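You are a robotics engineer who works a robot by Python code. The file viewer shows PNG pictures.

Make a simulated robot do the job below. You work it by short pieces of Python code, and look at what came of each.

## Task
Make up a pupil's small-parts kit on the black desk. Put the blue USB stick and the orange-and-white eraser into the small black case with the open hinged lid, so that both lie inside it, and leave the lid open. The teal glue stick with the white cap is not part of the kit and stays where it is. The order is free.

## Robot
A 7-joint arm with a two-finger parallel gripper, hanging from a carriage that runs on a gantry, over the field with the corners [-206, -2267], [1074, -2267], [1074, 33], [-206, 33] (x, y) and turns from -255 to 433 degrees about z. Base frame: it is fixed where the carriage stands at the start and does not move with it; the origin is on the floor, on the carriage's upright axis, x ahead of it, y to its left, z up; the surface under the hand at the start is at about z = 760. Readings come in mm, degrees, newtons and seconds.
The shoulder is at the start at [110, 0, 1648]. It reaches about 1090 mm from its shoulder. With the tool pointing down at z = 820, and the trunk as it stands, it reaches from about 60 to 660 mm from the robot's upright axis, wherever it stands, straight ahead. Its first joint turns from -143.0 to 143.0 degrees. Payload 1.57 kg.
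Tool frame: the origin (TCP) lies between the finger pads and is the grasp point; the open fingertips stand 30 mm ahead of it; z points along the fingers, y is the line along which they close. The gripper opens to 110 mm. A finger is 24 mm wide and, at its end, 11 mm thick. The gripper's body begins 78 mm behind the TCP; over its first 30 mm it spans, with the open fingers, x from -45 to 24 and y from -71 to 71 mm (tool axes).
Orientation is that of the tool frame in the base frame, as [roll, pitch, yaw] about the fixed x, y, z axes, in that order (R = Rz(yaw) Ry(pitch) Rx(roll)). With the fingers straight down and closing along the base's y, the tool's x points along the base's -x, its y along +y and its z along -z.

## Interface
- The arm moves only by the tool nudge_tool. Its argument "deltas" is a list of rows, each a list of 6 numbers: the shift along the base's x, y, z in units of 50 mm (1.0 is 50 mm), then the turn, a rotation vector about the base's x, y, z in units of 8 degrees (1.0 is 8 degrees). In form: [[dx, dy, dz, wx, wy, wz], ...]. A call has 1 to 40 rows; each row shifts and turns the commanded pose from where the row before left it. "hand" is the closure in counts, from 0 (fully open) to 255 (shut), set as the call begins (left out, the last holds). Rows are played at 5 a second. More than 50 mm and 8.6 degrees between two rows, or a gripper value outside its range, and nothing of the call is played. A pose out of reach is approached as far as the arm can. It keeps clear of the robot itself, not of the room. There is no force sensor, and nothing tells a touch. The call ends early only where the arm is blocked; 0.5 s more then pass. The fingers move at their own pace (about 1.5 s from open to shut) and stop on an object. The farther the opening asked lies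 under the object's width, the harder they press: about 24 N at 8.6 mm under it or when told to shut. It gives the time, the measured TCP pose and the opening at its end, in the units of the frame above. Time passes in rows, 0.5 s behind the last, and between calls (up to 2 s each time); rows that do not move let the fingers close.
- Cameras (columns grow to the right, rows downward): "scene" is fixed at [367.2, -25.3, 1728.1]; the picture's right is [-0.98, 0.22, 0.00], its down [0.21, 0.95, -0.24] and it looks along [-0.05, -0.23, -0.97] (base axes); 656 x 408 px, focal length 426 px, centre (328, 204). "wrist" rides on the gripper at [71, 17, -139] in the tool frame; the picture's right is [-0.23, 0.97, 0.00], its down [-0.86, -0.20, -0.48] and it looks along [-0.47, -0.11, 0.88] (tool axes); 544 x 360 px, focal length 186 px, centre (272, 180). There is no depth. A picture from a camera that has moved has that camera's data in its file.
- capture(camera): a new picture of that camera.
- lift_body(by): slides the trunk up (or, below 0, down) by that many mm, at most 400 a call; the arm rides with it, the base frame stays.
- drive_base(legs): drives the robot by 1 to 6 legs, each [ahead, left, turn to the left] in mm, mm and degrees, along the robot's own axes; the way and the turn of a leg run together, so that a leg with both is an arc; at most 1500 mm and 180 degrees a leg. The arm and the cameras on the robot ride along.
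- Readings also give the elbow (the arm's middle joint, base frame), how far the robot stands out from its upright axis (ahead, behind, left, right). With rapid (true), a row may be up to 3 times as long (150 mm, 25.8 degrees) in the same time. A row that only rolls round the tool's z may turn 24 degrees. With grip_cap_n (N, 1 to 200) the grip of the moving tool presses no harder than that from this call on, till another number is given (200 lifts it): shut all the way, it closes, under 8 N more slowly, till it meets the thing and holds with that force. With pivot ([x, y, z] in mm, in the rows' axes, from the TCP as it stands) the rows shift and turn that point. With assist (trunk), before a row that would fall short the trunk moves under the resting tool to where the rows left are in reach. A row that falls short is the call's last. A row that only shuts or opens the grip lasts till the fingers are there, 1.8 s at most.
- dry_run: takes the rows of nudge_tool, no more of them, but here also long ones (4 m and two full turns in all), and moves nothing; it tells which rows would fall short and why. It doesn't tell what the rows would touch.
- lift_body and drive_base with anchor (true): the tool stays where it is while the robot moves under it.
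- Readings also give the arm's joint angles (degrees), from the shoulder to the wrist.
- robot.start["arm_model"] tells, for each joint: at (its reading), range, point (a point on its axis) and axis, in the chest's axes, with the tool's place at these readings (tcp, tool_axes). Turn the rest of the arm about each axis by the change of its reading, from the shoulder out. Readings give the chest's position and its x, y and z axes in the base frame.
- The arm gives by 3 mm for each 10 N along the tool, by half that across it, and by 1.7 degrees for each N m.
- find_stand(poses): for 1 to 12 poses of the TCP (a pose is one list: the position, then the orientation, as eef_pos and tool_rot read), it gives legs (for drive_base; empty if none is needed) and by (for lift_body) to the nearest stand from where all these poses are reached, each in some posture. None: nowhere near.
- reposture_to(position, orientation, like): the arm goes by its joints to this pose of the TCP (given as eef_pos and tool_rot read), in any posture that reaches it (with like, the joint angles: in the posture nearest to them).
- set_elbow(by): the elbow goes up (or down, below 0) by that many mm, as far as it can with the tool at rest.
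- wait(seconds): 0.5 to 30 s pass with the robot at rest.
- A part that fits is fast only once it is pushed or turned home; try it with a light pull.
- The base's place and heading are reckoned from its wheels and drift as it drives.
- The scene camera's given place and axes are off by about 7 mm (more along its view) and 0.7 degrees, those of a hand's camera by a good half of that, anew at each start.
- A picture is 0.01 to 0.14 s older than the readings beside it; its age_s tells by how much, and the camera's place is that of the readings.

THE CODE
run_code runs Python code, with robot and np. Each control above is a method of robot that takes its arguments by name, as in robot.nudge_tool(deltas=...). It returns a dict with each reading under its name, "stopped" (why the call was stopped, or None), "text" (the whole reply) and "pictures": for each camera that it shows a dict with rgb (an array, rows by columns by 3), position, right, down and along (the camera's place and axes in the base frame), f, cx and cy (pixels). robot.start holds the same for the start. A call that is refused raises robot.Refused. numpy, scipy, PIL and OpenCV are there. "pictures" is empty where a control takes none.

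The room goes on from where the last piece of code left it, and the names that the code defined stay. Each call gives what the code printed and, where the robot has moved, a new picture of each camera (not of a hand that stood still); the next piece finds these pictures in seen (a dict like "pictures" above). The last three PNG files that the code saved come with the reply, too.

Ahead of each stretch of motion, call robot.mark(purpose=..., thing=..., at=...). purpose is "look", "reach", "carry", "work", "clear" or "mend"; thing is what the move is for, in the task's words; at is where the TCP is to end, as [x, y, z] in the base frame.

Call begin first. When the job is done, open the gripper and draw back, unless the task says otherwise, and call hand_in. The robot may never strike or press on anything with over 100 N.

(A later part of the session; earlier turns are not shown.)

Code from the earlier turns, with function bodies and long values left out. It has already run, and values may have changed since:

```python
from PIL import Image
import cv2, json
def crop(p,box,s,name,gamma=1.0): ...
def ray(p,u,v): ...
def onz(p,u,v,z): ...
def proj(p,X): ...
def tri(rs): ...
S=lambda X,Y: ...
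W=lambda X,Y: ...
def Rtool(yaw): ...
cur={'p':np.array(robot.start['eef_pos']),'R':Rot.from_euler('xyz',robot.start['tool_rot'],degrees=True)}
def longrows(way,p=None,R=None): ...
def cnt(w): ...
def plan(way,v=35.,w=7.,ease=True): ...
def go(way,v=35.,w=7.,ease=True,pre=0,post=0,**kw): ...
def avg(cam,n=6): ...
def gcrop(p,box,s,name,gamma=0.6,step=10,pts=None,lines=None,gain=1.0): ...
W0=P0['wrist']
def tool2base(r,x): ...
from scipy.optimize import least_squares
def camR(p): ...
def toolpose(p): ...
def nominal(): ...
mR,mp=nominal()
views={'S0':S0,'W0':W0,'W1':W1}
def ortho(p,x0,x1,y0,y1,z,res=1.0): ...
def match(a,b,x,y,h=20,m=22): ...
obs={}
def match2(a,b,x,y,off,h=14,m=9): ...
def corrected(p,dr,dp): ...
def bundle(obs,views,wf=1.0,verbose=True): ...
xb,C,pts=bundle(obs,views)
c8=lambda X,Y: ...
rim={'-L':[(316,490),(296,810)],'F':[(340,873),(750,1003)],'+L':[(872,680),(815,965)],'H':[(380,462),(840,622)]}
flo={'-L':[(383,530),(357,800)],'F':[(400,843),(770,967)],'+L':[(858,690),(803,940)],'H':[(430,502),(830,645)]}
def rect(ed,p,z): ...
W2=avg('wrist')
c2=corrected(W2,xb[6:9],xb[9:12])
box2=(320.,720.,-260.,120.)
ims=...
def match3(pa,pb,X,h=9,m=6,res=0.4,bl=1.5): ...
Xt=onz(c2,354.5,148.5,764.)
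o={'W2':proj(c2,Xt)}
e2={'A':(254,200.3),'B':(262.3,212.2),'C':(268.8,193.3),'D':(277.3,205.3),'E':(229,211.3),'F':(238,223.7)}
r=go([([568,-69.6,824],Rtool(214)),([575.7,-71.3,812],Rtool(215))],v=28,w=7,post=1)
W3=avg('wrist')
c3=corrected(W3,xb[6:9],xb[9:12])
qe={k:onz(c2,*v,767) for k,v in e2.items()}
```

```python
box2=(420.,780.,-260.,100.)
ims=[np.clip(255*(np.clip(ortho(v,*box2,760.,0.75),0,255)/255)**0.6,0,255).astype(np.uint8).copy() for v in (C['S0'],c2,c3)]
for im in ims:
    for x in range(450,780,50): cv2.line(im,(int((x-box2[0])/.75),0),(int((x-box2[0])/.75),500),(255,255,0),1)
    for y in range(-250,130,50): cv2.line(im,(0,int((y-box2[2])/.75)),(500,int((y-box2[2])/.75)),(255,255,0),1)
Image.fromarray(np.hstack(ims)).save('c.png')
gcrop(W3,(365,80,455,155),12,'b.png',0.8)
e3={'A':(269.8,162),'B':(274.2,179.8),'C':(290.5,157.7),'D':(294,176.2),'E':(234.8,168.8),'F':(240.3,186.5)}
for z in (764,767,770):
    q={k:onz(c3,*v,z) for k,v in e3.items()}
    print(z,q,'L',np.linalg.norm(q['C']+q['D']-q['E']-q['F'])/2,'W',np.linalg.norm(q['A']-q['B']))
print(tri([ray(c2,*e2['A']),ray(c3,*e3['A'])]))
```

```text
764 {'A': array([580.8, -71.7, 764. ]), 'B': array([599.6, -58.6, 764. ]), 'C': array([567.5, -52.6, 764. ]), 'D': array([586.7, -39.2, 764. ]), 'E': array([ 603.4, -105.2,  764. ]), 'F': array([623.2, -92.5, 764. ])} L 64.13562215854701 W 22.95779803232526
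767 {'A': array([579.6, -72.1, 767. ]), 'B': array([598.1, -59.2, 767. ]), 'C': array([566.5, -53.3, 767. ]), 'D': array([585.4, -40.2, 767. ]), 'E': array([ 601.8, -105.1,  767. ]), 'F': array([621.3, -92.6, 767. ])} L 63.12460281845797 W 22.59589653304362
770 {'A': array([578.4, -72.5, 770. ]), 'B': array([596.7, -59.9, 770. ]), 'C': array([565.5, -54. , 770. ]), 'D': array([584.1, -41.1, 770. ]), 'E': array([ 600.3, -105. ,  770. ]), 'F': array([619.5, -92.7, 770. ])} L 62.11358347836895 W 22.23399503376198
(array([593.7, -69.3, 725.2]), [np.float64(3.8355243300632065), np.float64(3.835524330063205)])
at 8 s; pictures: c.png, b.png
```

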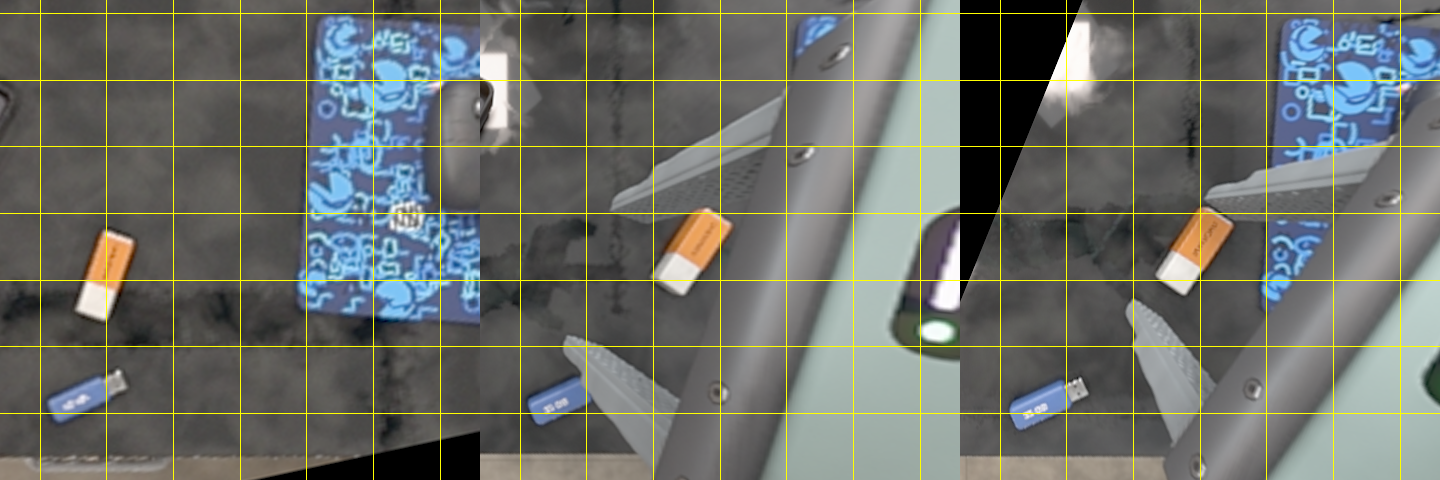

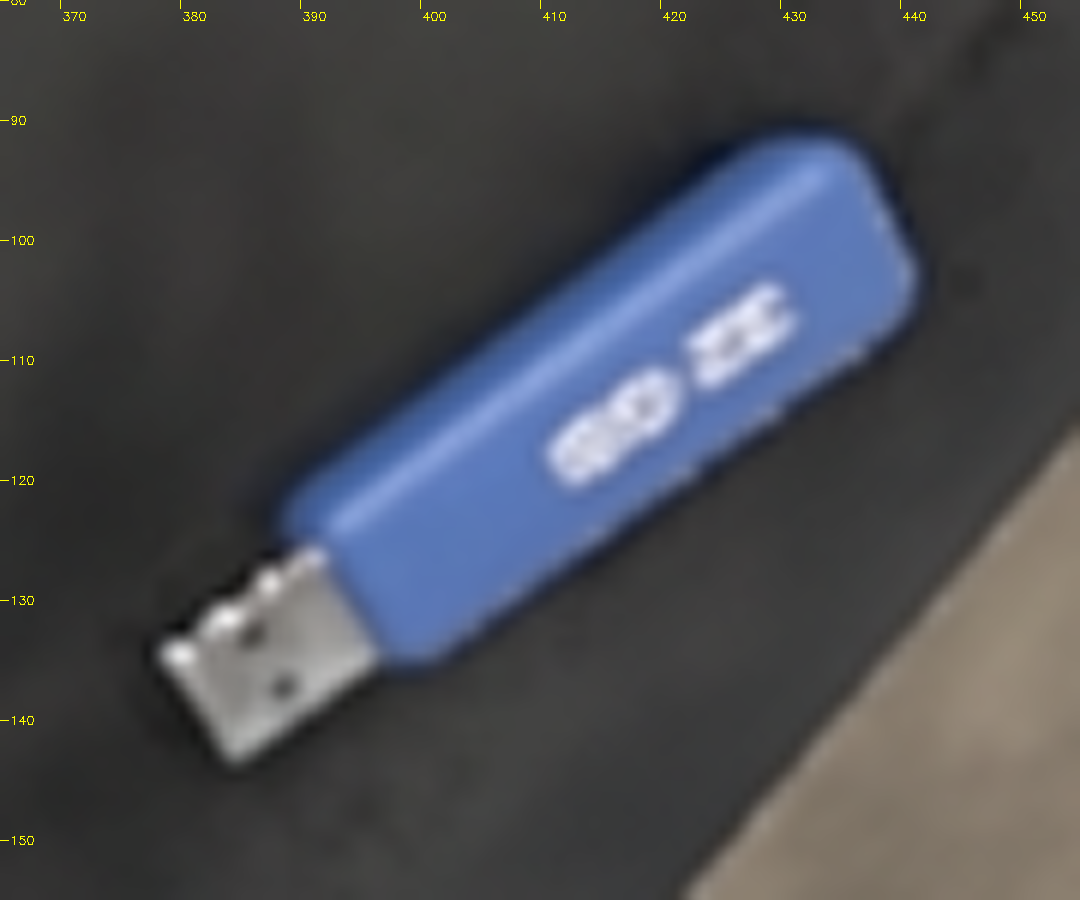

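```python
r=robot.wait(seconds=0.5);print(r['eef_pos'],r['tool_rot'],r['time'])
W4=avg('wrist');print(toolpose(W4)[0],toolpose(W4)[1].as_euler('xyz',degrees=True))
def shift(a,b,box):
    A=np.float32(a['rgb'][box[1]:box[3],box[0]:box[2]]).mean(2);B=np.float32(b['rgb'][box[1]:box[3],box[0]:box[2]]).mean(2)
    M=np.eye(2,3,dtype=np.float32);cc,M=cv2.findTransformECC(A,B,M,cv2.MOTION_TRANSLATION);return np.round(M[:,2],2).tolist()
print('eraser',shift(W3,W4,(240,150,300,192)),'usb',shift(W3,W4,(375,85,445,148)),'pad',shift(W3,W4,(105,172,170,225)))
obs['uh1']={'W1':(418,41.2),'W3':(386,133)};obs['uh2']={'W1':(423.7,39.2),'W3':(388.6,137.3)}
obs['u2']['W3']=(384.5,144)
q,mx=match3(c2,c3,Xt,h=9,m=8);print(q,mx);obs['utext']['W3']=proj(c3,q)
obs['cL']['W2']=(137,74)
for x,y in [(675,-225),(675,-195),(710,-220),(710,-190),(680,-165),(740,-225),(668,-70)]:
    X=np.array([x,y,757.5]);o={'S0':proj(C['S0'],X)}
    for v,cc in (('W0',C['W0']),('W3',c3)):
        q,mx=match3(C['S0'],cc,X,h=12,m=8,res=0.8,bl=2);print(x,y,v,None if q is None else q-X,round(mx,2))
        if q is not None and mx>0.86:o[v]=proj(cc,q)
    if len(o)>1: obs['padb%d_%d'%(x,y)]=o
xb,C,pts=bundle(obs,views)
```

```text
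[575.8, -72.7, 813.4] [-179.8, 0.2, -144.7] 8.7
[array([508.5, -97.6, 951.7]), array([508.5, -97.6, 951.7])]
[577.  -70.5 813.1] [-179.9    0.3 -144.9]
eraser [-0.18000000715255737, -0.33000001311302185] usb [0.07999999821186066, -0.5299999713897705] pad [-0.28999999165534973, -0.20999999344348907]
[481.1  43.6 764. ] 0.98635333776474
675 -225 W0 [0.9 0.7 0. ] 0.93
675 -225 W3 [5.3 0.6 0. ] 0.95
675 -195 W0 [0.2 0.4 0. ] 0.9
675 -195 W3 [4.9 1.1 0. ] 0.95
710 -220 W0 [0.7 0.5 0. ] 0.96
710 -220 W3 [6.1 0.5 0. ] 0.97
710 -190 W0 [0.2 0.2 0. ] 0.96
710 -190 W3 [5.8 1.1 0. ] 0.96
680 -165 W0 [0.2 0.5 0. ] 0.91
680 -165 W3 [4.9 1.8 0. ] 0.97
740 -225 W0 [-7.5 -3.9  0. ] 0.15
740 -225 W3 [7.2 0.3 0. ] 0.98
668 -70 W0 [-0.2  0.1  0. ] 0.92
668 -70 W3 [3.8 3.1 0. ] 0.6
cost 20.97134342780747 scene [ 1.24 -0.22 -0.48 -2.18 -0.6  13.1 ] wrist [ 0.27  0.3  -0.03 -1.21 -2.27 -4.4 ]
[[ 0.    0.    0.   -0.   -0.    0.  ]
 [-0.04  0.   -0.05 -0.15 -0.08 -0.1 ]
 [ 0.07  0.06  0.01  0.45  0.   -1.25]
 [-0.04  0.02 -0.01  0.13  0.49  0.3 ]
 [ 0.07 -0.05  0.03 -0.38 -2.08  0.2 ]]
pad680_-210 [ 667.7 -224.5  760.3] [1.5 1.1 2.4] [0.0, 0.0]
pad720_-200 [ 706.  -214.6  759.7] [1.6 1.2 2.5] [0.1, 0.1]
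pad680_-150 [ 667.  -166.9  759.8] [1.4 1.2 2.3] [0.0, 0.0]
pad680_-100 [ 666.1 -118.8  759.7] [1.4 1.2 2.3] [0.0, 0.0]
pad680_-50 [665.4 -71.1 759.6] [1.4 1.2 2.2] [0.1, 0.1, 0.1]
pad680_-25 [665.  -47.  759.7] [1.4 1.2 2.1] [0.0, 0.0, 0.0]
pad720_-50 [703.6 -70.7 759.8] [1.5 1.3 2.2] [0.1, 0.0, 0.1]
pad720_-22 [703.2 -43.6 759.6] [1.5 1.3 2.2] [0.0, 0.0, 0.0]
pad760_-45 [741.8 -65.3 759.8] [1.6 1.4 2.3] [0.0, 0.0, 0.0]
pad760_-20 [741.5 -41.4 759.7] [1.6 1.4 2.3] [0.0, 0.1, 0.0]
pad800_-40 [780.  -60.2 759.7] [1.7 1.5 2.4] [0.0, 0.0, 0.0]
pad800_-18 [779.5 -39.1 759.8] [1.7 1.5 2.4] [0.0, 0.0, 0.0]
pad840_-35 [818.  -55.2 760. ] [1.8 1.6 2.5] [0.1, 0.0, 0.0]
pad840_-15 [817.8 -35.9 759.7] [1.8 1.6 2.5] [0.0, 0.1, 0.1]
pad880_-30 [856.  -49.9 760. ] [1.9 1.7 2.6] [0.0, 0.0, 0.0]
pad880_-15 [855.7 -35.6 760.1] [1.9 1.7 2.6] [0.0, 0.1, 0.0]
pad850_-90 [ 828.5 -107.6  760. ] [1.8 1.6 2.7] [0.0, 0.1]
eA [483.6 -47.8 767. ] [1.2 1.3 2.6] [0.4, 0.2, 0.8]
eB [504.6 -40.7 769.1] [1.2 1.2 2.4] [0.2, 0.0, 0.4]
eC [475.  -27.1 768.7] [1.1 1.2 2.5] [0.1, 0.4, 0.6]
eD [497.3 -18.7 767.9] [1.2 1.3 2.6] [0.4, 0.4, 0.3]
eE [495.5 -85.7 770.9] [1.2 1.1 2.4] [0.4, 0.3, 0.5]
eF [517.9 -78.5 771.3] [1.3 1.1 2.4] [0.5, 0.3, 0.5]
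u2 [513.9  32.2 762.7] [1.2 1.6 2.6] [0.9, 0.3, 0.5, 0.2]
cL [ 429.  -185.2  772.2] [1.1 1.  2.1] [1.1, 0.2, 0.4, 0.1]
cT [ 362.6 -224.5  775.4] [1.1 1.2 2.2] [0.4, 0.4, 0.7]
glue [ 394.9 -295.1  854.1] [1.1 1.1 1.9] [0.3, 0.3, 0.2]
utext [479.6  40.  766.5] [1.1 1.4 2.5] [0.0, 0.3, 0.3, 0.1, 0.3]
uh1 [504.   27.8 760.1] [1.2 2.  3.3] [0.0, 0.0]
uh2 [506.7  33.3 759.9] [1.3 2.1 3.3] [0.0, 0.1]
padb675_-225 [ 674.7 -223.2  760.1] [1.5 1.1 2.1] [0.1, 0.1, 0.0]
padb675_-195 [ 674.5 -193.3  760. ] [1.4 1.1 2.1] [0.0, 0.0, 0.0]
padb710_-220 [ 709.7 -218.2  760. ] [1.5 1.1 2.1] [0.1, 0.0, 0.0]
padb710_-190 [ 709.5 -188.3  759.9] [1.5 1.1 2.2] [0.0, 0.1, 0.0]
padb680_-165 [ 679.4 -163.2  760.1] [1.4 1.1 2.2] [0.0, 0.0, 0.0]
padb740_-225 [ 739.4 -223.   760.5] [1.8 1.3 2.3] [0.0, 0.0]
padb668_-70 [667.1 -68.3 760. ] [1.4 1.3 2.3] [0.0, 0.0]
[array([-0.3,  0. ]), array([-0.1,  0.8]), array([ 0.2, -0.6]), array([0. , 0.3])]
at 9 s; pictures: scene, wrist
```

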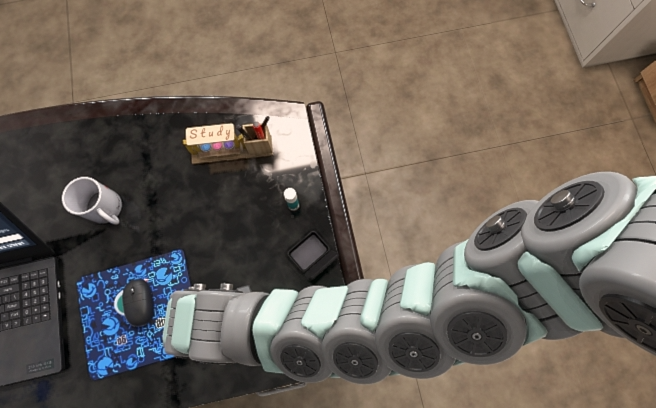

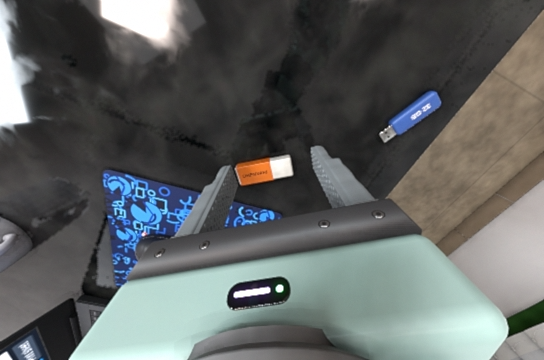

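```python
def toolcam(xb):
    M=mR.as_matrix();tc=dict(position=mp,right=M[:,0],down=M[:,1],along=M[:,2],f=W0['f'],cx=272,cy=180)
    return corrected(tc,xb[6:9],xb[9:12])
TC=toolcam(xb)
q={k:onz(C['W3'],*v,769.3) for k,v in e3.items()}
cen=(q['C']+q['D']+q['E']+q['F'])/4;ax=(q['C']+q['D']-q['E']-q['F'])/2
print(cen,np.linalg.norm(ax),np.degrees(np.arctan2(ax[1],ax[0])),np.linalg.norm(q['A']-q['B']))
tp=C['W3'];Rw=camR(tp)*camR(TC).inv();pw=tp['position']-Rw.apply(TC['position']);print('tool est',pw,Rw.as_euler('xyz',degrees=True))
tgt=cur['p']+(cen-pw);tgt[2]=793.5;print(tgt)
robot.mark(purpose='reach',thing='orange-and-white eraser',at=[float(x) for x in tgt])
r=go([([tgt[0]-1,tgt[1],806],Rtool(215)),(tgt,Rtool(215))],v=12,post=1)
W5=avg('wrist');print(toolpose(W5)[0],toolpose(W5)[1].as_euler('xyz',degrees=True))
gcrop(W5,(220,130,330,200),11,'a.png',0.8)
```

```text
[590.3 -74.6 769.3] 62.02641827171095 124.29351500877509 22.203679258388178
tool est [575.7 -71.9 812. ] [-179.9    0.  -144.9]
[590.3 -74.  793.5]
6 rows; stopped None cmd [590.3 -74.  793.5] meas [589.4, -74.3, 793.4] [-179.9, 0.1, -145.0] w 80.1 J [52.7, 11.8, -21.6, 2.6, -39.3, -20.5, -37.8] t 10.2
[array([ 522.6, -100.3,  933.7]), array([ 522.6, -100.3,  933.7])]
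[591.3 -72.9 795.2] [-179.9    0.4 -144.9]
at 10 s; pictures: scene, wrist, a.png
```

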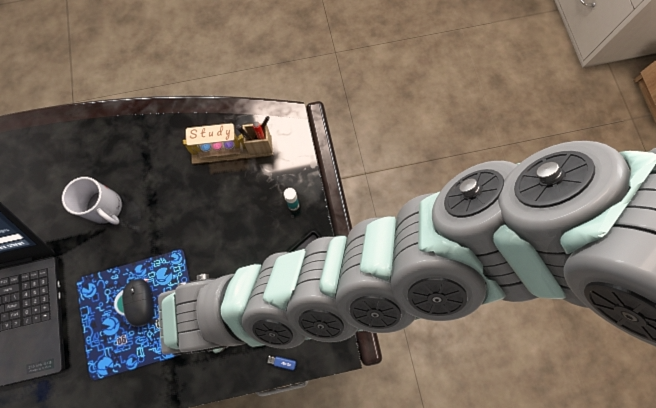

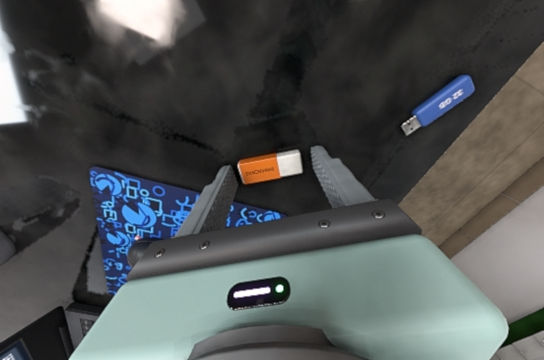

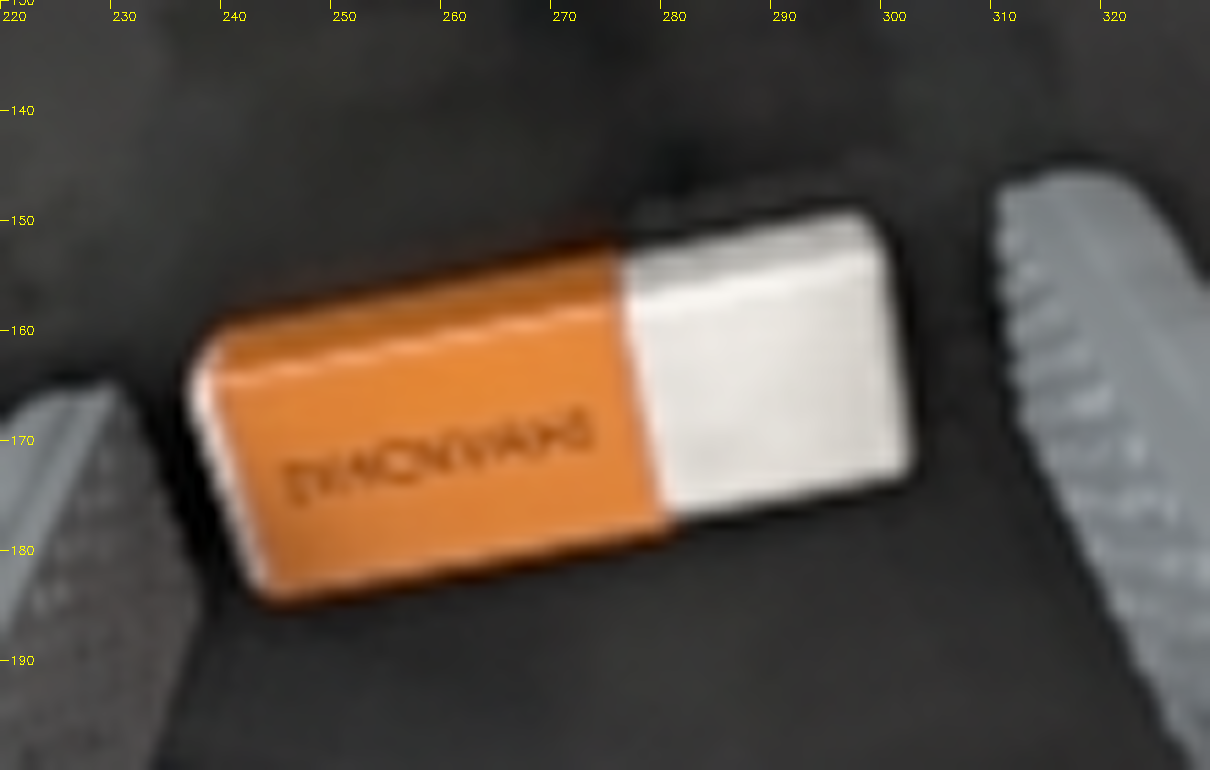

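```python
e5={'A':(276.3,157),'B':(281,177.7),'C':(300.5,152.3),'D':(303.2,173.3),'E':(236.8,165),'F':(242.8,185.2)}
for zt in (21,24,27):
    q={k:onz(TC,*v,zt) for k,v in e5.items()}
    q3={k:onz(TC,*v,zt+18.5) for k,v in e3.items()}
    print(zt,'c',(q['C']+q['D']+q['E']+q['F'])/4,'L',round(np.linalg.norm(q['C']+q['D']-q['E']-q['F'])/2,2),round(np.linalg.norm(q3['C']+q3['D']-q3['E']-q3['F'])/2,2),'W',round(np.linalg.norm(q['A']-q['B']),2), 'shift',(q3['C']+q3['D']+q3['E']+q3['F']-q['C']-q['D']-q['E']-q['F'])/4)
print(Rtool(215).inv().apply([14.6,-2.7,0]))
views['W5']=W5;c5=corrected(W5,xb[6:9],xb[9:12])
for k in e5: obs['f'+k]={'W3':e3[k],'W5':e5[k]}
q,mx=match3(C['W3'],c5,pts['utext'],h=9,m=8);print(q,mx);obs['utext']['W5']=proj(c5,q)
for n in [n for n in obs if n.startswith('padb') and 'W3' in obs[n]]:
    q,mx=match3(C['W3'],c5,onz(C['W3'],*obs[n]['W3'],760.),h=12,m=8,res=0.8,bl=2)
    if q is not None and mx>0.9: obs[n]['W5']=proj(c5,q)
xb,C,pts=bundle(obs,views,verbose=False);print(xb[:12]);print({k:v for k,v in pts.items() if k[0] in 'fuc' or k.startswith('padb')})
TC=toolcam(xb)
def toolest(tp):
    Rw=camR(tp)*camR(TC).inv();return tp['position']-Rw.apply(TC['position']),Rw
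print(toolest(C['W5'])[0])
```

```text
21 c [ 1.8 -1.  21. ] L 61.3 60.91 W 22.33 shift [-10.7  -9.1  18.5]
24 c [ 0.5 -1.3 24. ] L 62.43 61.92 W 22.74 shift [-10.7  -9.2  18.5]
27 c [-0.9 -1.6 27. ] L 63.56 62.92 W 23.16 shift [-10.8  -9.3  18.5]
[-10.4 -10.6  -0. ]
[480.1  42.3 766.5] 0.9938014149665833
[ 1.2 -0.3 -0.5 -1.3 -0.8 12.4  0.2  0.4  0.  -1.4 -2.6 -4.6]
{'u2': array([514.4,  32.6, 763.7]), 'cL': array([ 429.4, -184.7,  772.6]), 'cT': array([ 363. , -224. ,  775.7]), 'utext': array([479.9,  40.3, 767.7]), 'uh1': array([504.5,  28.3, 760.8]), 'uh2': array([507.1,  33.8, 760.6]), 'padb675_-225': array([ 675.1, -222.7,  761.3]), 'padb675_-195': array([ 674.8, -192.8,  761.3]), 'padb710_-220': array([ 710.1, -217.7,  761.2]), 'padb710_-190': array([ 709.7, -188. ,  761.3]), 'padb680_-165': array([ 679.7, -162.8,  761.4]), 'padb740_-225': array([ 739.9, -222.5,  761.6]), 'padb668_-70': array([667.5, -67.9, 761.3]), 'fA': array([579. , -73. , 764.8]), 'fB': array([598.9, -59.3, 763.1]), 'fC': array([563.1, -55.9, 773.8]), 'fD': array([585.3, -40.3, 764.1]), 'fE': array([ 603.3, -106.5,  761.3]), 'fF': array([631.8, -92.8, 748. ])}
[590.8 -73.2 794. ]
at 10 s; pictures: none, as the robot has not moved
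```

```python
r=robot.nudge_tool(deltas=[[0]*6],hand=255,grip_cap_n=12);print(r['grip_width'],r['eef_pos'],r['time'],r['stopped'])
W6=avg('wrist');gcrop(W6,(220,130,330,200),11,'a.png',0.8)
```

```text
61.8 [589.5, -74.5, 793.4] 11.8 None
[array([ 522.7, -100.4,  933.6]), array([ 522.7, -100.4,  933.6])]
at 12 s; pictures: scene, wrist, a.png
```

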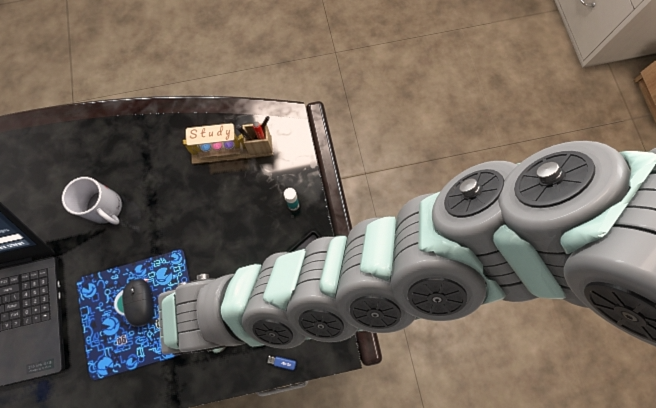

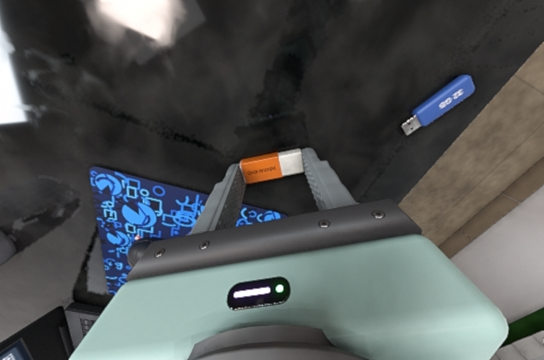

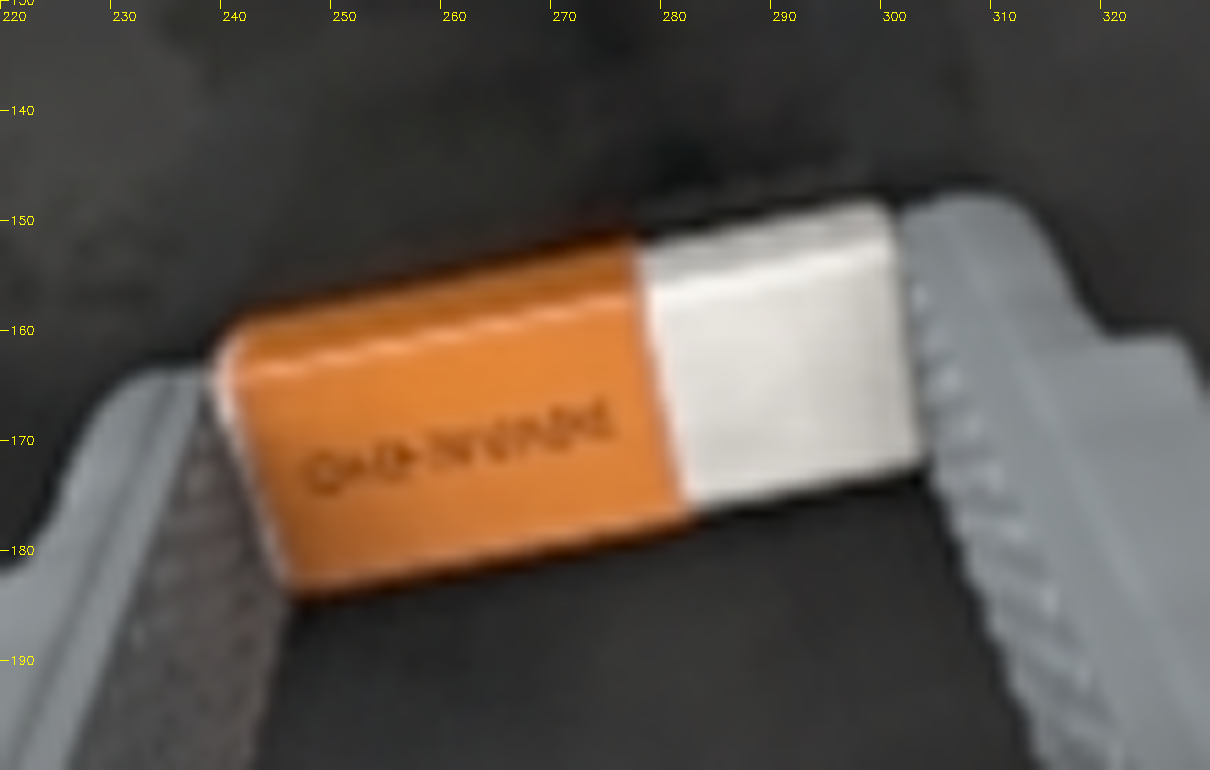

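```python
# line observations of the case: (view, pixel, which edge)
w2c=lambda X,Y:(80+X/8,Y/8); w0c=lambda X,Y:(394+X/8,Y/8)
LO=[('W1',c8(*q),k,'rim') for k,v in rim.items() for q in v]+[('W1',c8(*q),k,'flo') for k,v in flo.items() for q in v]
LO+=[('W2',w2c(*q),'F','rim') for q in [(72,20),(245,305),(412,540)]]+[('W2',w2c(*q),'+L','rim') for q in [(540,540),(790,392)]]
LO+=[('W2',w2c(*q),'H','rim') for q in [(645,10),(805,295)]]+[('W2',w2c(*q),'F','flo') for q in [(178,0),(490,505)]]
LO+=[('W0',w0c(*q),'F','rim') for q in [(140,160),(232,385)]]+[('W0',w0c(*q),'H','flo') for q in [(328,10),(405,215)]]+[('W0',w0c(*q),'H','rim') for q in [(388,10),(465,205)]]
LO+=[('W0',w0c(*q),'+L','rim') for q in [(275,397),(445,262)]]+[('W0',w0c(*q),'+L','flo') for q in [(260,380),(400,258)]]
def casefit(LO,C,x0=None):
    def res(x):
        cx,cy,a,L,Wd,zr,zf,ins=x;e=np.array([np.cos(a),np.sin(a)]);n=np.array([-e[1],e[0]]);r=[]
        for v,uv,k,t in LO:
            P=onz(C[v],*uv,zr if t=='rim' else zf)[:2]-[cx,cy];i=0 if t=='rim' else ins
            d={'F':P@n+Wd/2-i,'H':P@n-Wd/2+i,'-L':P@e+L/2-i,'+L':P@e-L/2+i}[k]
            r.append(d/(1.5 if v=='W0' else 0.6))
        return np.array(r+[(zf-761.5)/2])
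    s=least_squares(res,[383,-181,0.5,76,54,777,761,2]);sd=np.sqrt(np.diag(np.linalg.inv(s.jac.T@s.jac)))
    x=s.x.copy();print('c',x[:2],'ang',np.degrees(x[2]).round(1),'L,W,zr,zf,inset',x[3:],sd,'\n',s.fun);return x
cf=casefit(LO,C)
def cpt(cf,l,w,z):
    e=np.array([np.cos(cf[2]),np.sin(cf[2])]);n=np.array([-e[1],e[0]]);return np.r_[cf[:2]+l*e+w*n,z]
def crect(p,cf,z,i=0): return [proj(p,cpt(cf,a*(cf[3]/2-i),b*(cf[4]/2-i),z)) for a,b in((1,1),(1,-1),(-1,-1),(-1,1),(1,1))]
def lid(p,cf,ang,t=3,H=60):
    w0=cf[4]/2+t;w1=w0+H*np.sin(np.radians(ang));z1=cf[5]+H*np.cos(np.radians(ang));l=cf[3]/2+t
    return [proj(p,cpt(cf,*q)) for q in((l,w0,cf[5]),(l,w1,z1),(-l,w1,z1),(-l,w0,cf[5]),(l,w0,cf[5]))]
for v,bx_,nm in (('W1',(135,0,265,135),'a.png'),('W2',(80,0,240,95),'b.png'),('W0',(394,0,544,70),'c.png')):
    gcrop(views[v],bx_,8,nm,0.6,gain=1.4,lines=[(crect(C[v],cf,cf[5]),(255,0,0)),(crect(C[v],cf,cf[6],cf[7]),(0,255,0)),(lid(C[v],cf,15),(0,255,255)),(crect(C[v],cf,758.7,-3),(255,0,255))])
```

```text
c [ 382.  -180.1] ang 29.0 L,W,zr,zf,inset [ 77.7  54.3 774.1 760.5   3.4] [0.2 0.2 0.  0.5 0.4 0.6 0.8 0.3] 
 [-0.1  0.3 -1.2 -0.8 -1.   0.9 -0.   1.3  0.2 -0.4 -0.4 -1.3 -0.8 -0.5
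  0.3  0.6  1.9 -1.2  0.2  0.6 -0.  -1.7 -0.4  2.6  0.1  0.1 -0.1  0.4
  0.8 -1.3 -0.1 -0.1  0.2  1.5  0.4 -0.5]
at 12 s; pictures: a.png, b.png, c.png
```

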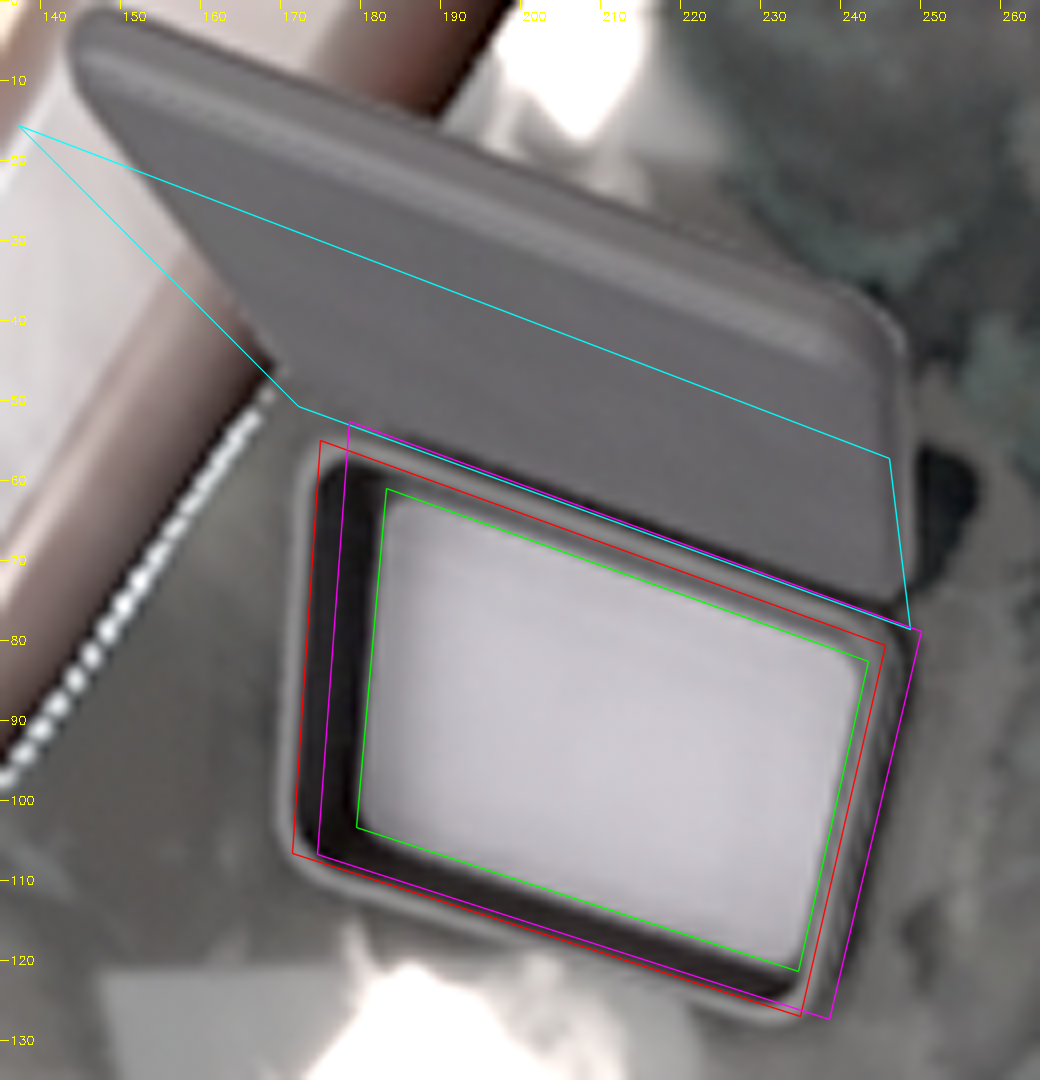

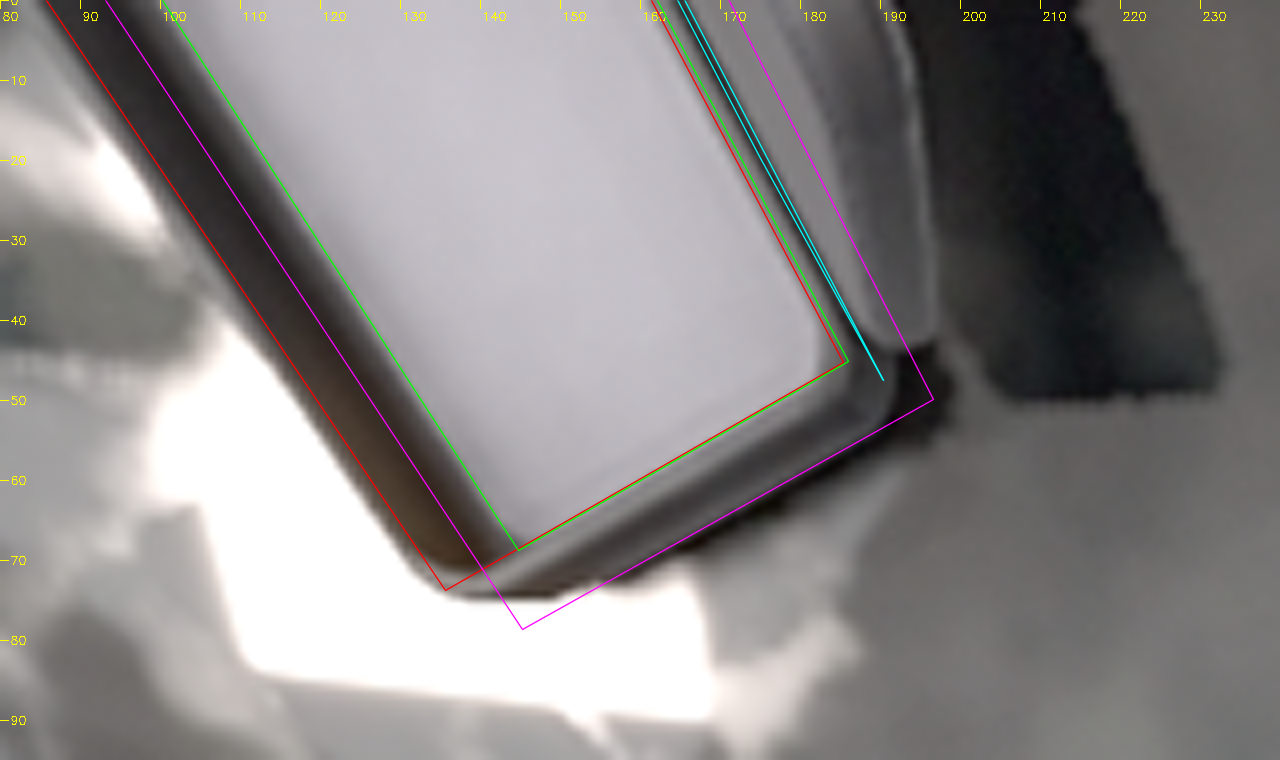

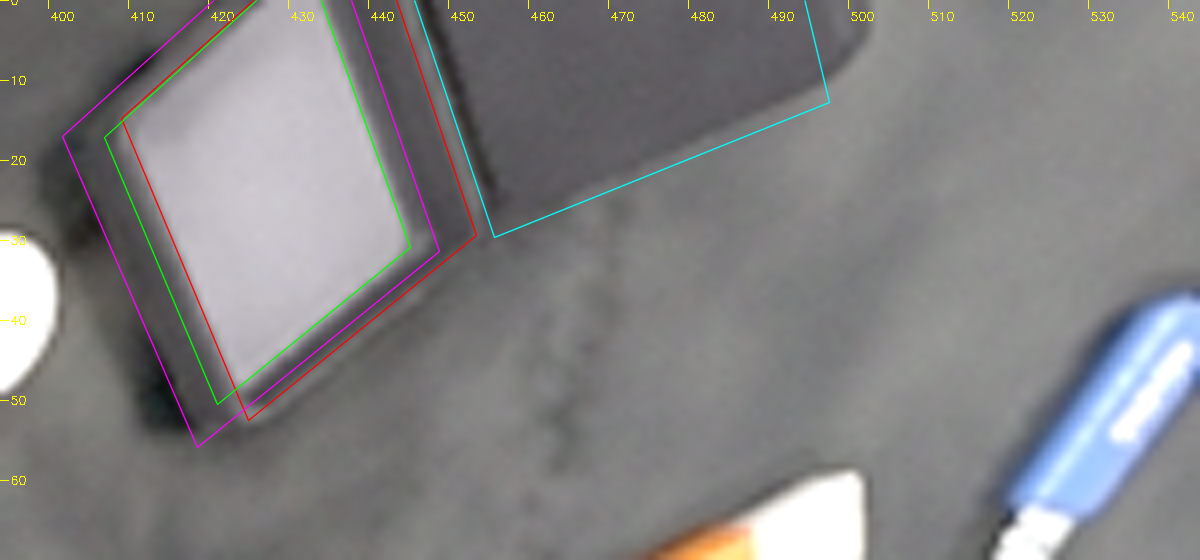

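```python
pe=cpt(cf,0,12.0,824)
print(pe)
robot.mark(purpose='carry',thing='orange-and-white eraser',at=[float(pe[0]),float(pe[1]),806])
r=go([([589,-75,815],Rtool(214)),([565,-86,842],Rtool(197)),([470,-126,850],Rtool(135)),(cpt(cf,25,10,840),Rtool(119)),(pe,Rtool(119))],v=28,w=7.5,post=1)
W7=avg('wrist');c7=corrected(W7,xb[6:9],xb[9:12]);print(toolest(c7)[0],toolest(c7)[1].as_euler('xyz',degrees=True))
gcrop(W7,(205,95,345,215),9,'a.png',0.6,gain=1.2,lines=[(crect(c7,cf,cf[5]),(255,0,0)),(crect(c7,cf,cf[6],cf[7]),(0,255,0))])
gcrop(W7,(205,95,345,215),9,'b.png',0.6,gain=1.2)
```

```text
[ 376.2 -169.6  824. ]
19 rows; stopped None cmd [ 376.2 -169.6  824. ] meas [374.5, -170.1, 825.2] [-179.8, -0.1, 119.0] w 61.8 J [62.3, -4.1, -25.9, 24.1, -51.0, -27.3, -6.5] t 15.8
[array([356.5, -96.5, 962.6]), array([356.5, -96.5, 962.6])]
[ 375.7 -167.3  823.8] [-179.8    0.1  119. ]
at 16 s; pictures: scene, wrist, a.png, b.png
```

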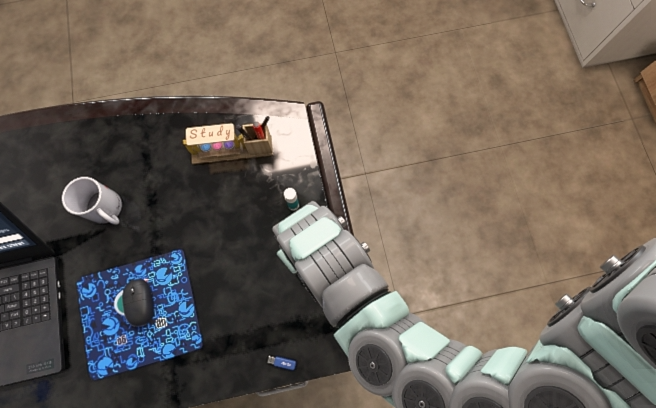

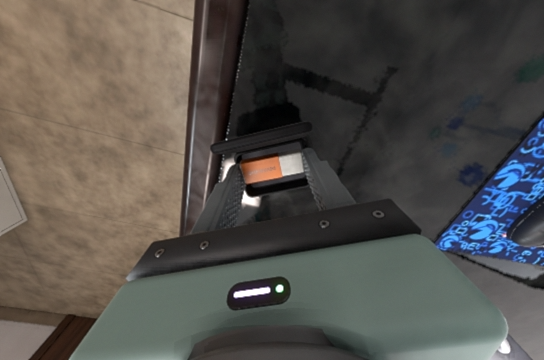

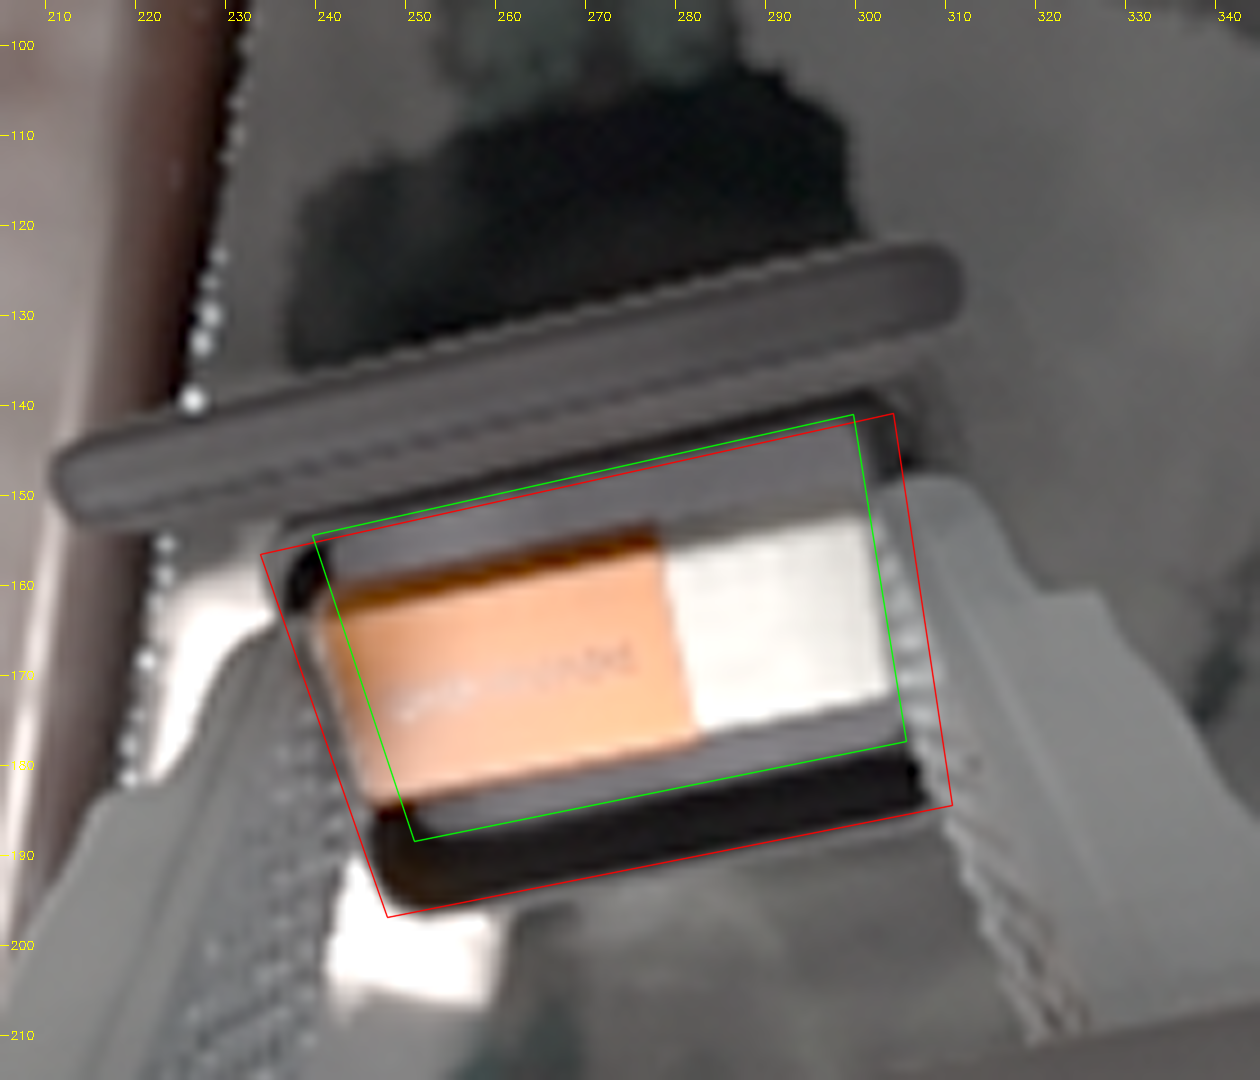

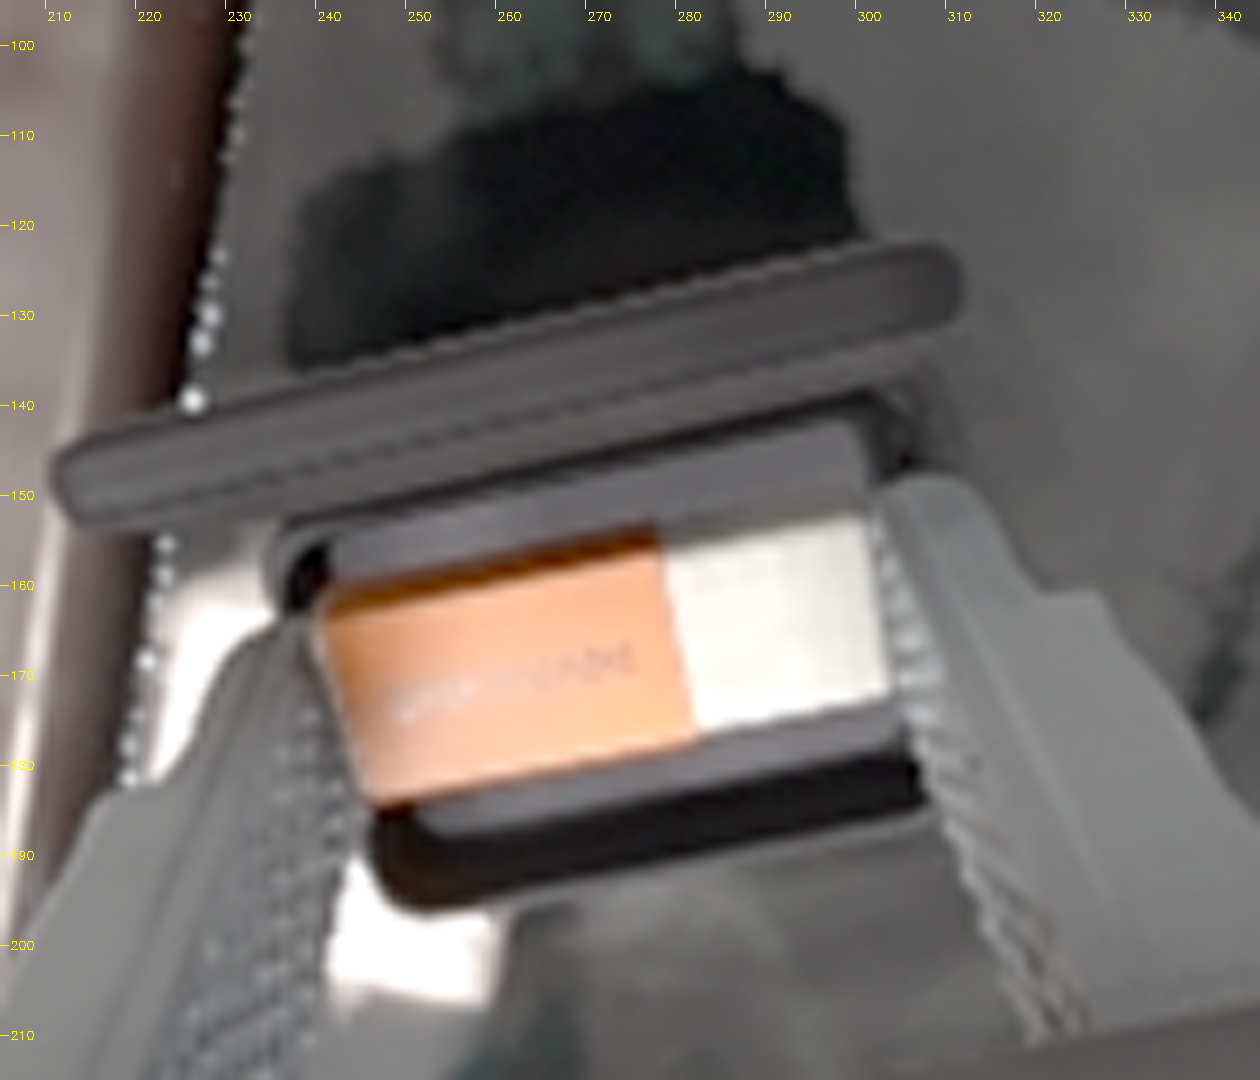

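```python
nv=np.array([-np.sin(cf[2]),np.cos(cf[2]),0]);ev=np.array([np.cos(cf[2]),np.sin(cf[2]),0])
t=cur['p']-1.8*nv-0.4*ev;t[2]=805.5
robot.mark(purpose='carry',thing='orange-and-white eraser',at=[float(x) for x in t])
r=go([([t[0],t[1],816],Rtool(119)),(t,Rtool(119))],v=7,post=1)
W8=avg('wrist');c8_=corrected(W8,xb[6:9],xb[9:12]);tp,tR=toolest(c8_);print(tp,tR.as_euler('xyz',degrees=True),'l,w',(tp-cpt(cf,0,0,0))@ev,(tp-cpt(cf,0,0,0))@nv)
gcrop(W8,(205,105,345,215),9,'a.png',0.6,gain=1.2,lines=[(crect(c8_,cf,cf[5]),(255,0,0)),(crect(c8_,cf,cf[6],cf[7]),(0,255,0))])
```

```text
6 rows; stopped None cmd [ 376.7 -171.4  805.5] meas [376.5, -172.8, 808.2] [-180.0, 0.1, 119.0] w 61.8 J [65.1, -3.9, -24.6, 22.9, -49.0, -26.4, -5.3] t 17.1
[array([ 356.7, -100. ,  945.9]), array([ 356.7, -100. ,  945.9])]
[ 376.2 -171.2  807.3] [-179.9    0.3  118.9] l,w -0.7825381788350312 10.665405520410069
at 17 s; pictures: scene, wrist, a.png
```

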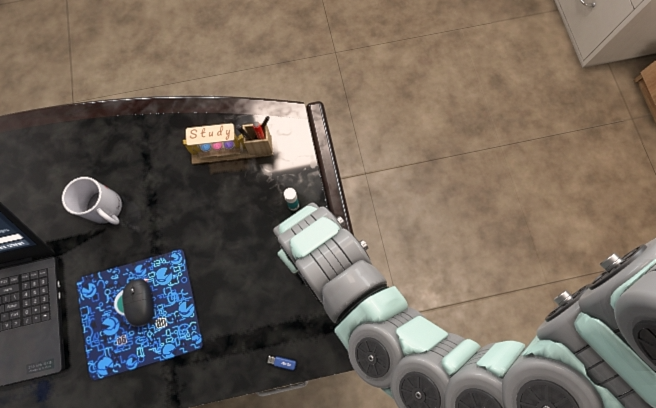

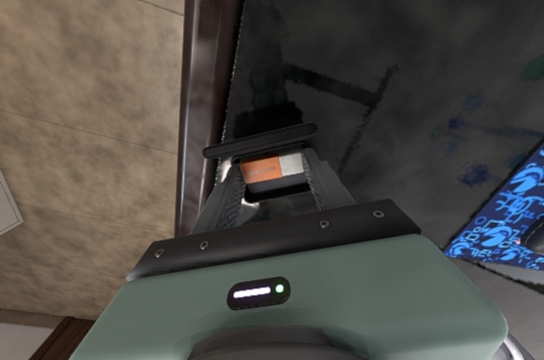

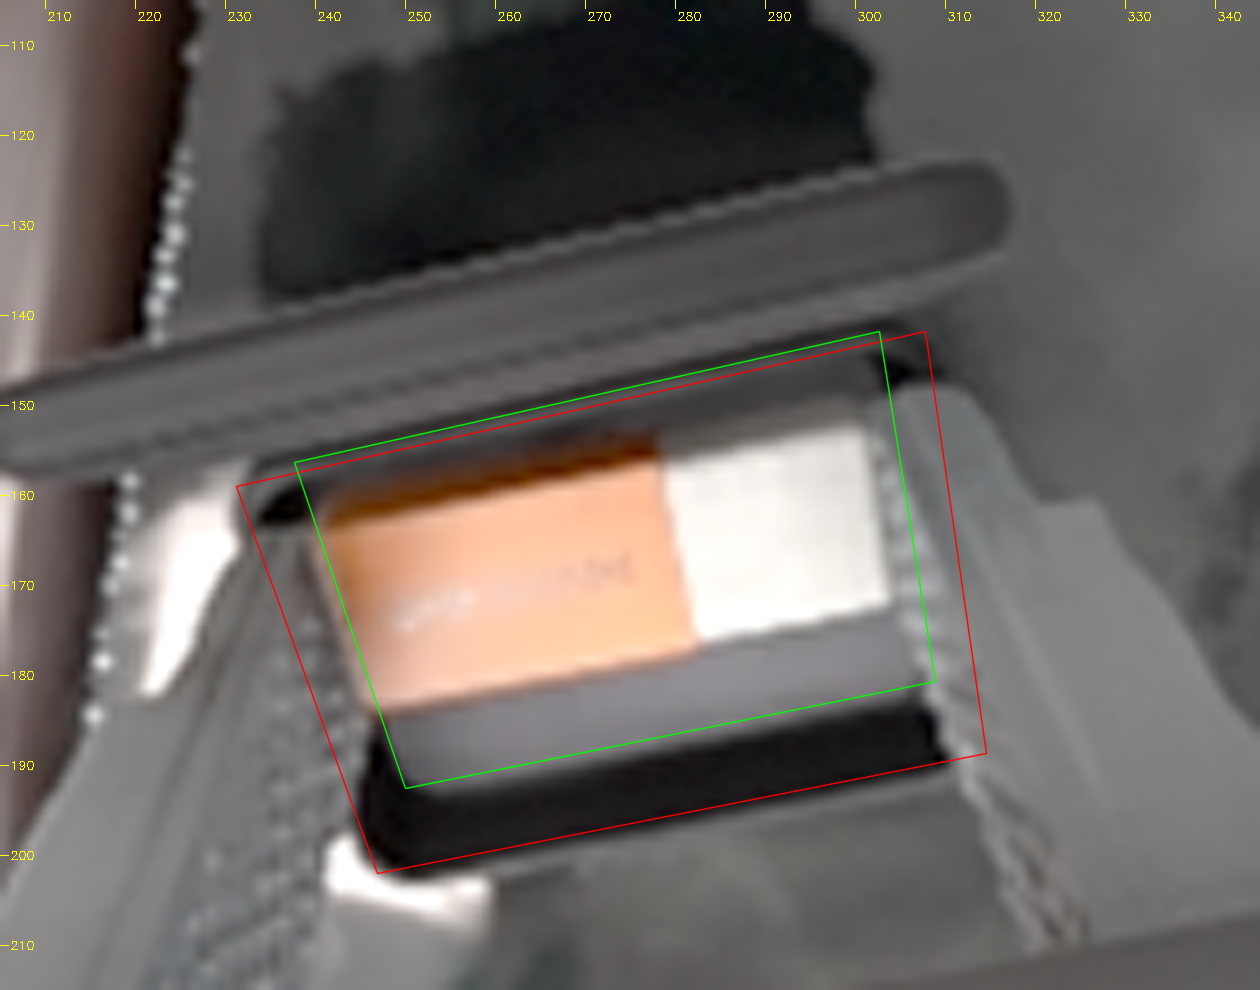

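```python
gcrop(W8,(195,105,345,215),8,'a.png',0.6,gain=1.4)
views['W7']=W7;views['W8']=W8
for x,y in [(675,-225),(675,-195),(710,-220),(710,-190),(680,-165),(670,-130),(668,-90),(668,-60),(700,-130),(700,-90),(700,-55)]:
    X=np.array([x,y,761.3]);o={'S0':proj(C['S0'],X)};s=[]
    for v,cc in (('W7',c7),('W8',c8_)):
        q,mx=match3(C['S0'],cc,X,h=14,m=8,res=0.8,bl=2);s.append((None if q is None else (q-X)[:2],round(mx,2)))
        if q is not None and mx>0.9:o[v]=proj(cc,q)
    print(x,y,s)
    if len(o)>1: obs['padc%d_%d'%(x,y)]=o
xb2,C2,pts2=bundle(obs,views,verbose=False)
with np.printoptions(precision=2): print(xb2[:12])
TC=toolcam(xb2)
for v in ('W1','W2','W3','W5','W7','W8'): print(v,toolest(C2[v])[0])
print(pts2['utext'],pts2['padb675_-225'])
cf2=casefit(LO,C2)
```

```text
675 -225 [(array([-1.5,  0.9]), 0.96), (array([-1.2, -1.1]), 0.95)]
675 -195 [(array([-1.6,  0.8]), 0.94), (array([-1.2, -1. ]), 0.94)]
710 -220 [(array([-1.6,  0.9]), 0.96), (array([-1.1, -1. ]), 0.96)]
710 -190 [(array([-2. ,  0.3]), 0.96), (array([-1.6, -1.4]), 0.97)]
680 -165 [(array([-1.6,  0.5]), 0.96), (array([-1.6, -1.3]), 0.96)]
670 -130 [(array([-2.1,  0.2]), 0.97), (array([-2. , -1.2]), 0.97)]
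668 -90 [(array([-1.8,  0.1]), 0.96), (array([-2. , -1.2]), 0.55)]
668 -60 [(None, -0.09), (None, 0.03)]
700 -130 [(array([-1.7,  0.3]), 0.98), (array([-1.7, -1.5]), 0.9)]
700 -90 [(None, 0.03), (array([ 3.2, -7.3]), 0.12)]
700 -55 [(None, 0.04), (None, 0.0)]
[ 1.22 -0.3  -0.48 -1.12 -0.82 12.25  0.16  0.39 -0.03 -1.46 -2.71 -4.9 ]
W1 [ 479.6 -168.8  870.3]
W2 [498.2 -53.3 828.5]
W3 [576.3 -71.7 812.9]
W5 [590.7 -73.2 794. ]
W7 [ 375.6 -167.6  823.9]
W8 [ 376.3 -170.6  807.1]
[479.7  40.1 767.8] [ 674.9 -222.8  761.6]
c [ 381.9 -180.3] ang 29.1 L,W,zr,zf,inset [ 77.7  54.3 774.2 760.7   3.4] [0.2 0.2 0.  0.5 0.4 0.6 0.8 0.3] 
 [-0.1  0.3 -1.2 -0.8 -1.   0.9 -0.   1.4  0.2 -0.5 -0.4 -1.3 -0.8 -0.5
  0.3  0.6  1.9 -1.2  0.2  0.6 -0.  -1.7 -0.4  2.5  0.1  0.1 -0.1  0.4
  0.8 -1.3 -0.1 -0.1  0.2  1.5  0.4 -0.4]
at 17 s; pictures: a.png
```

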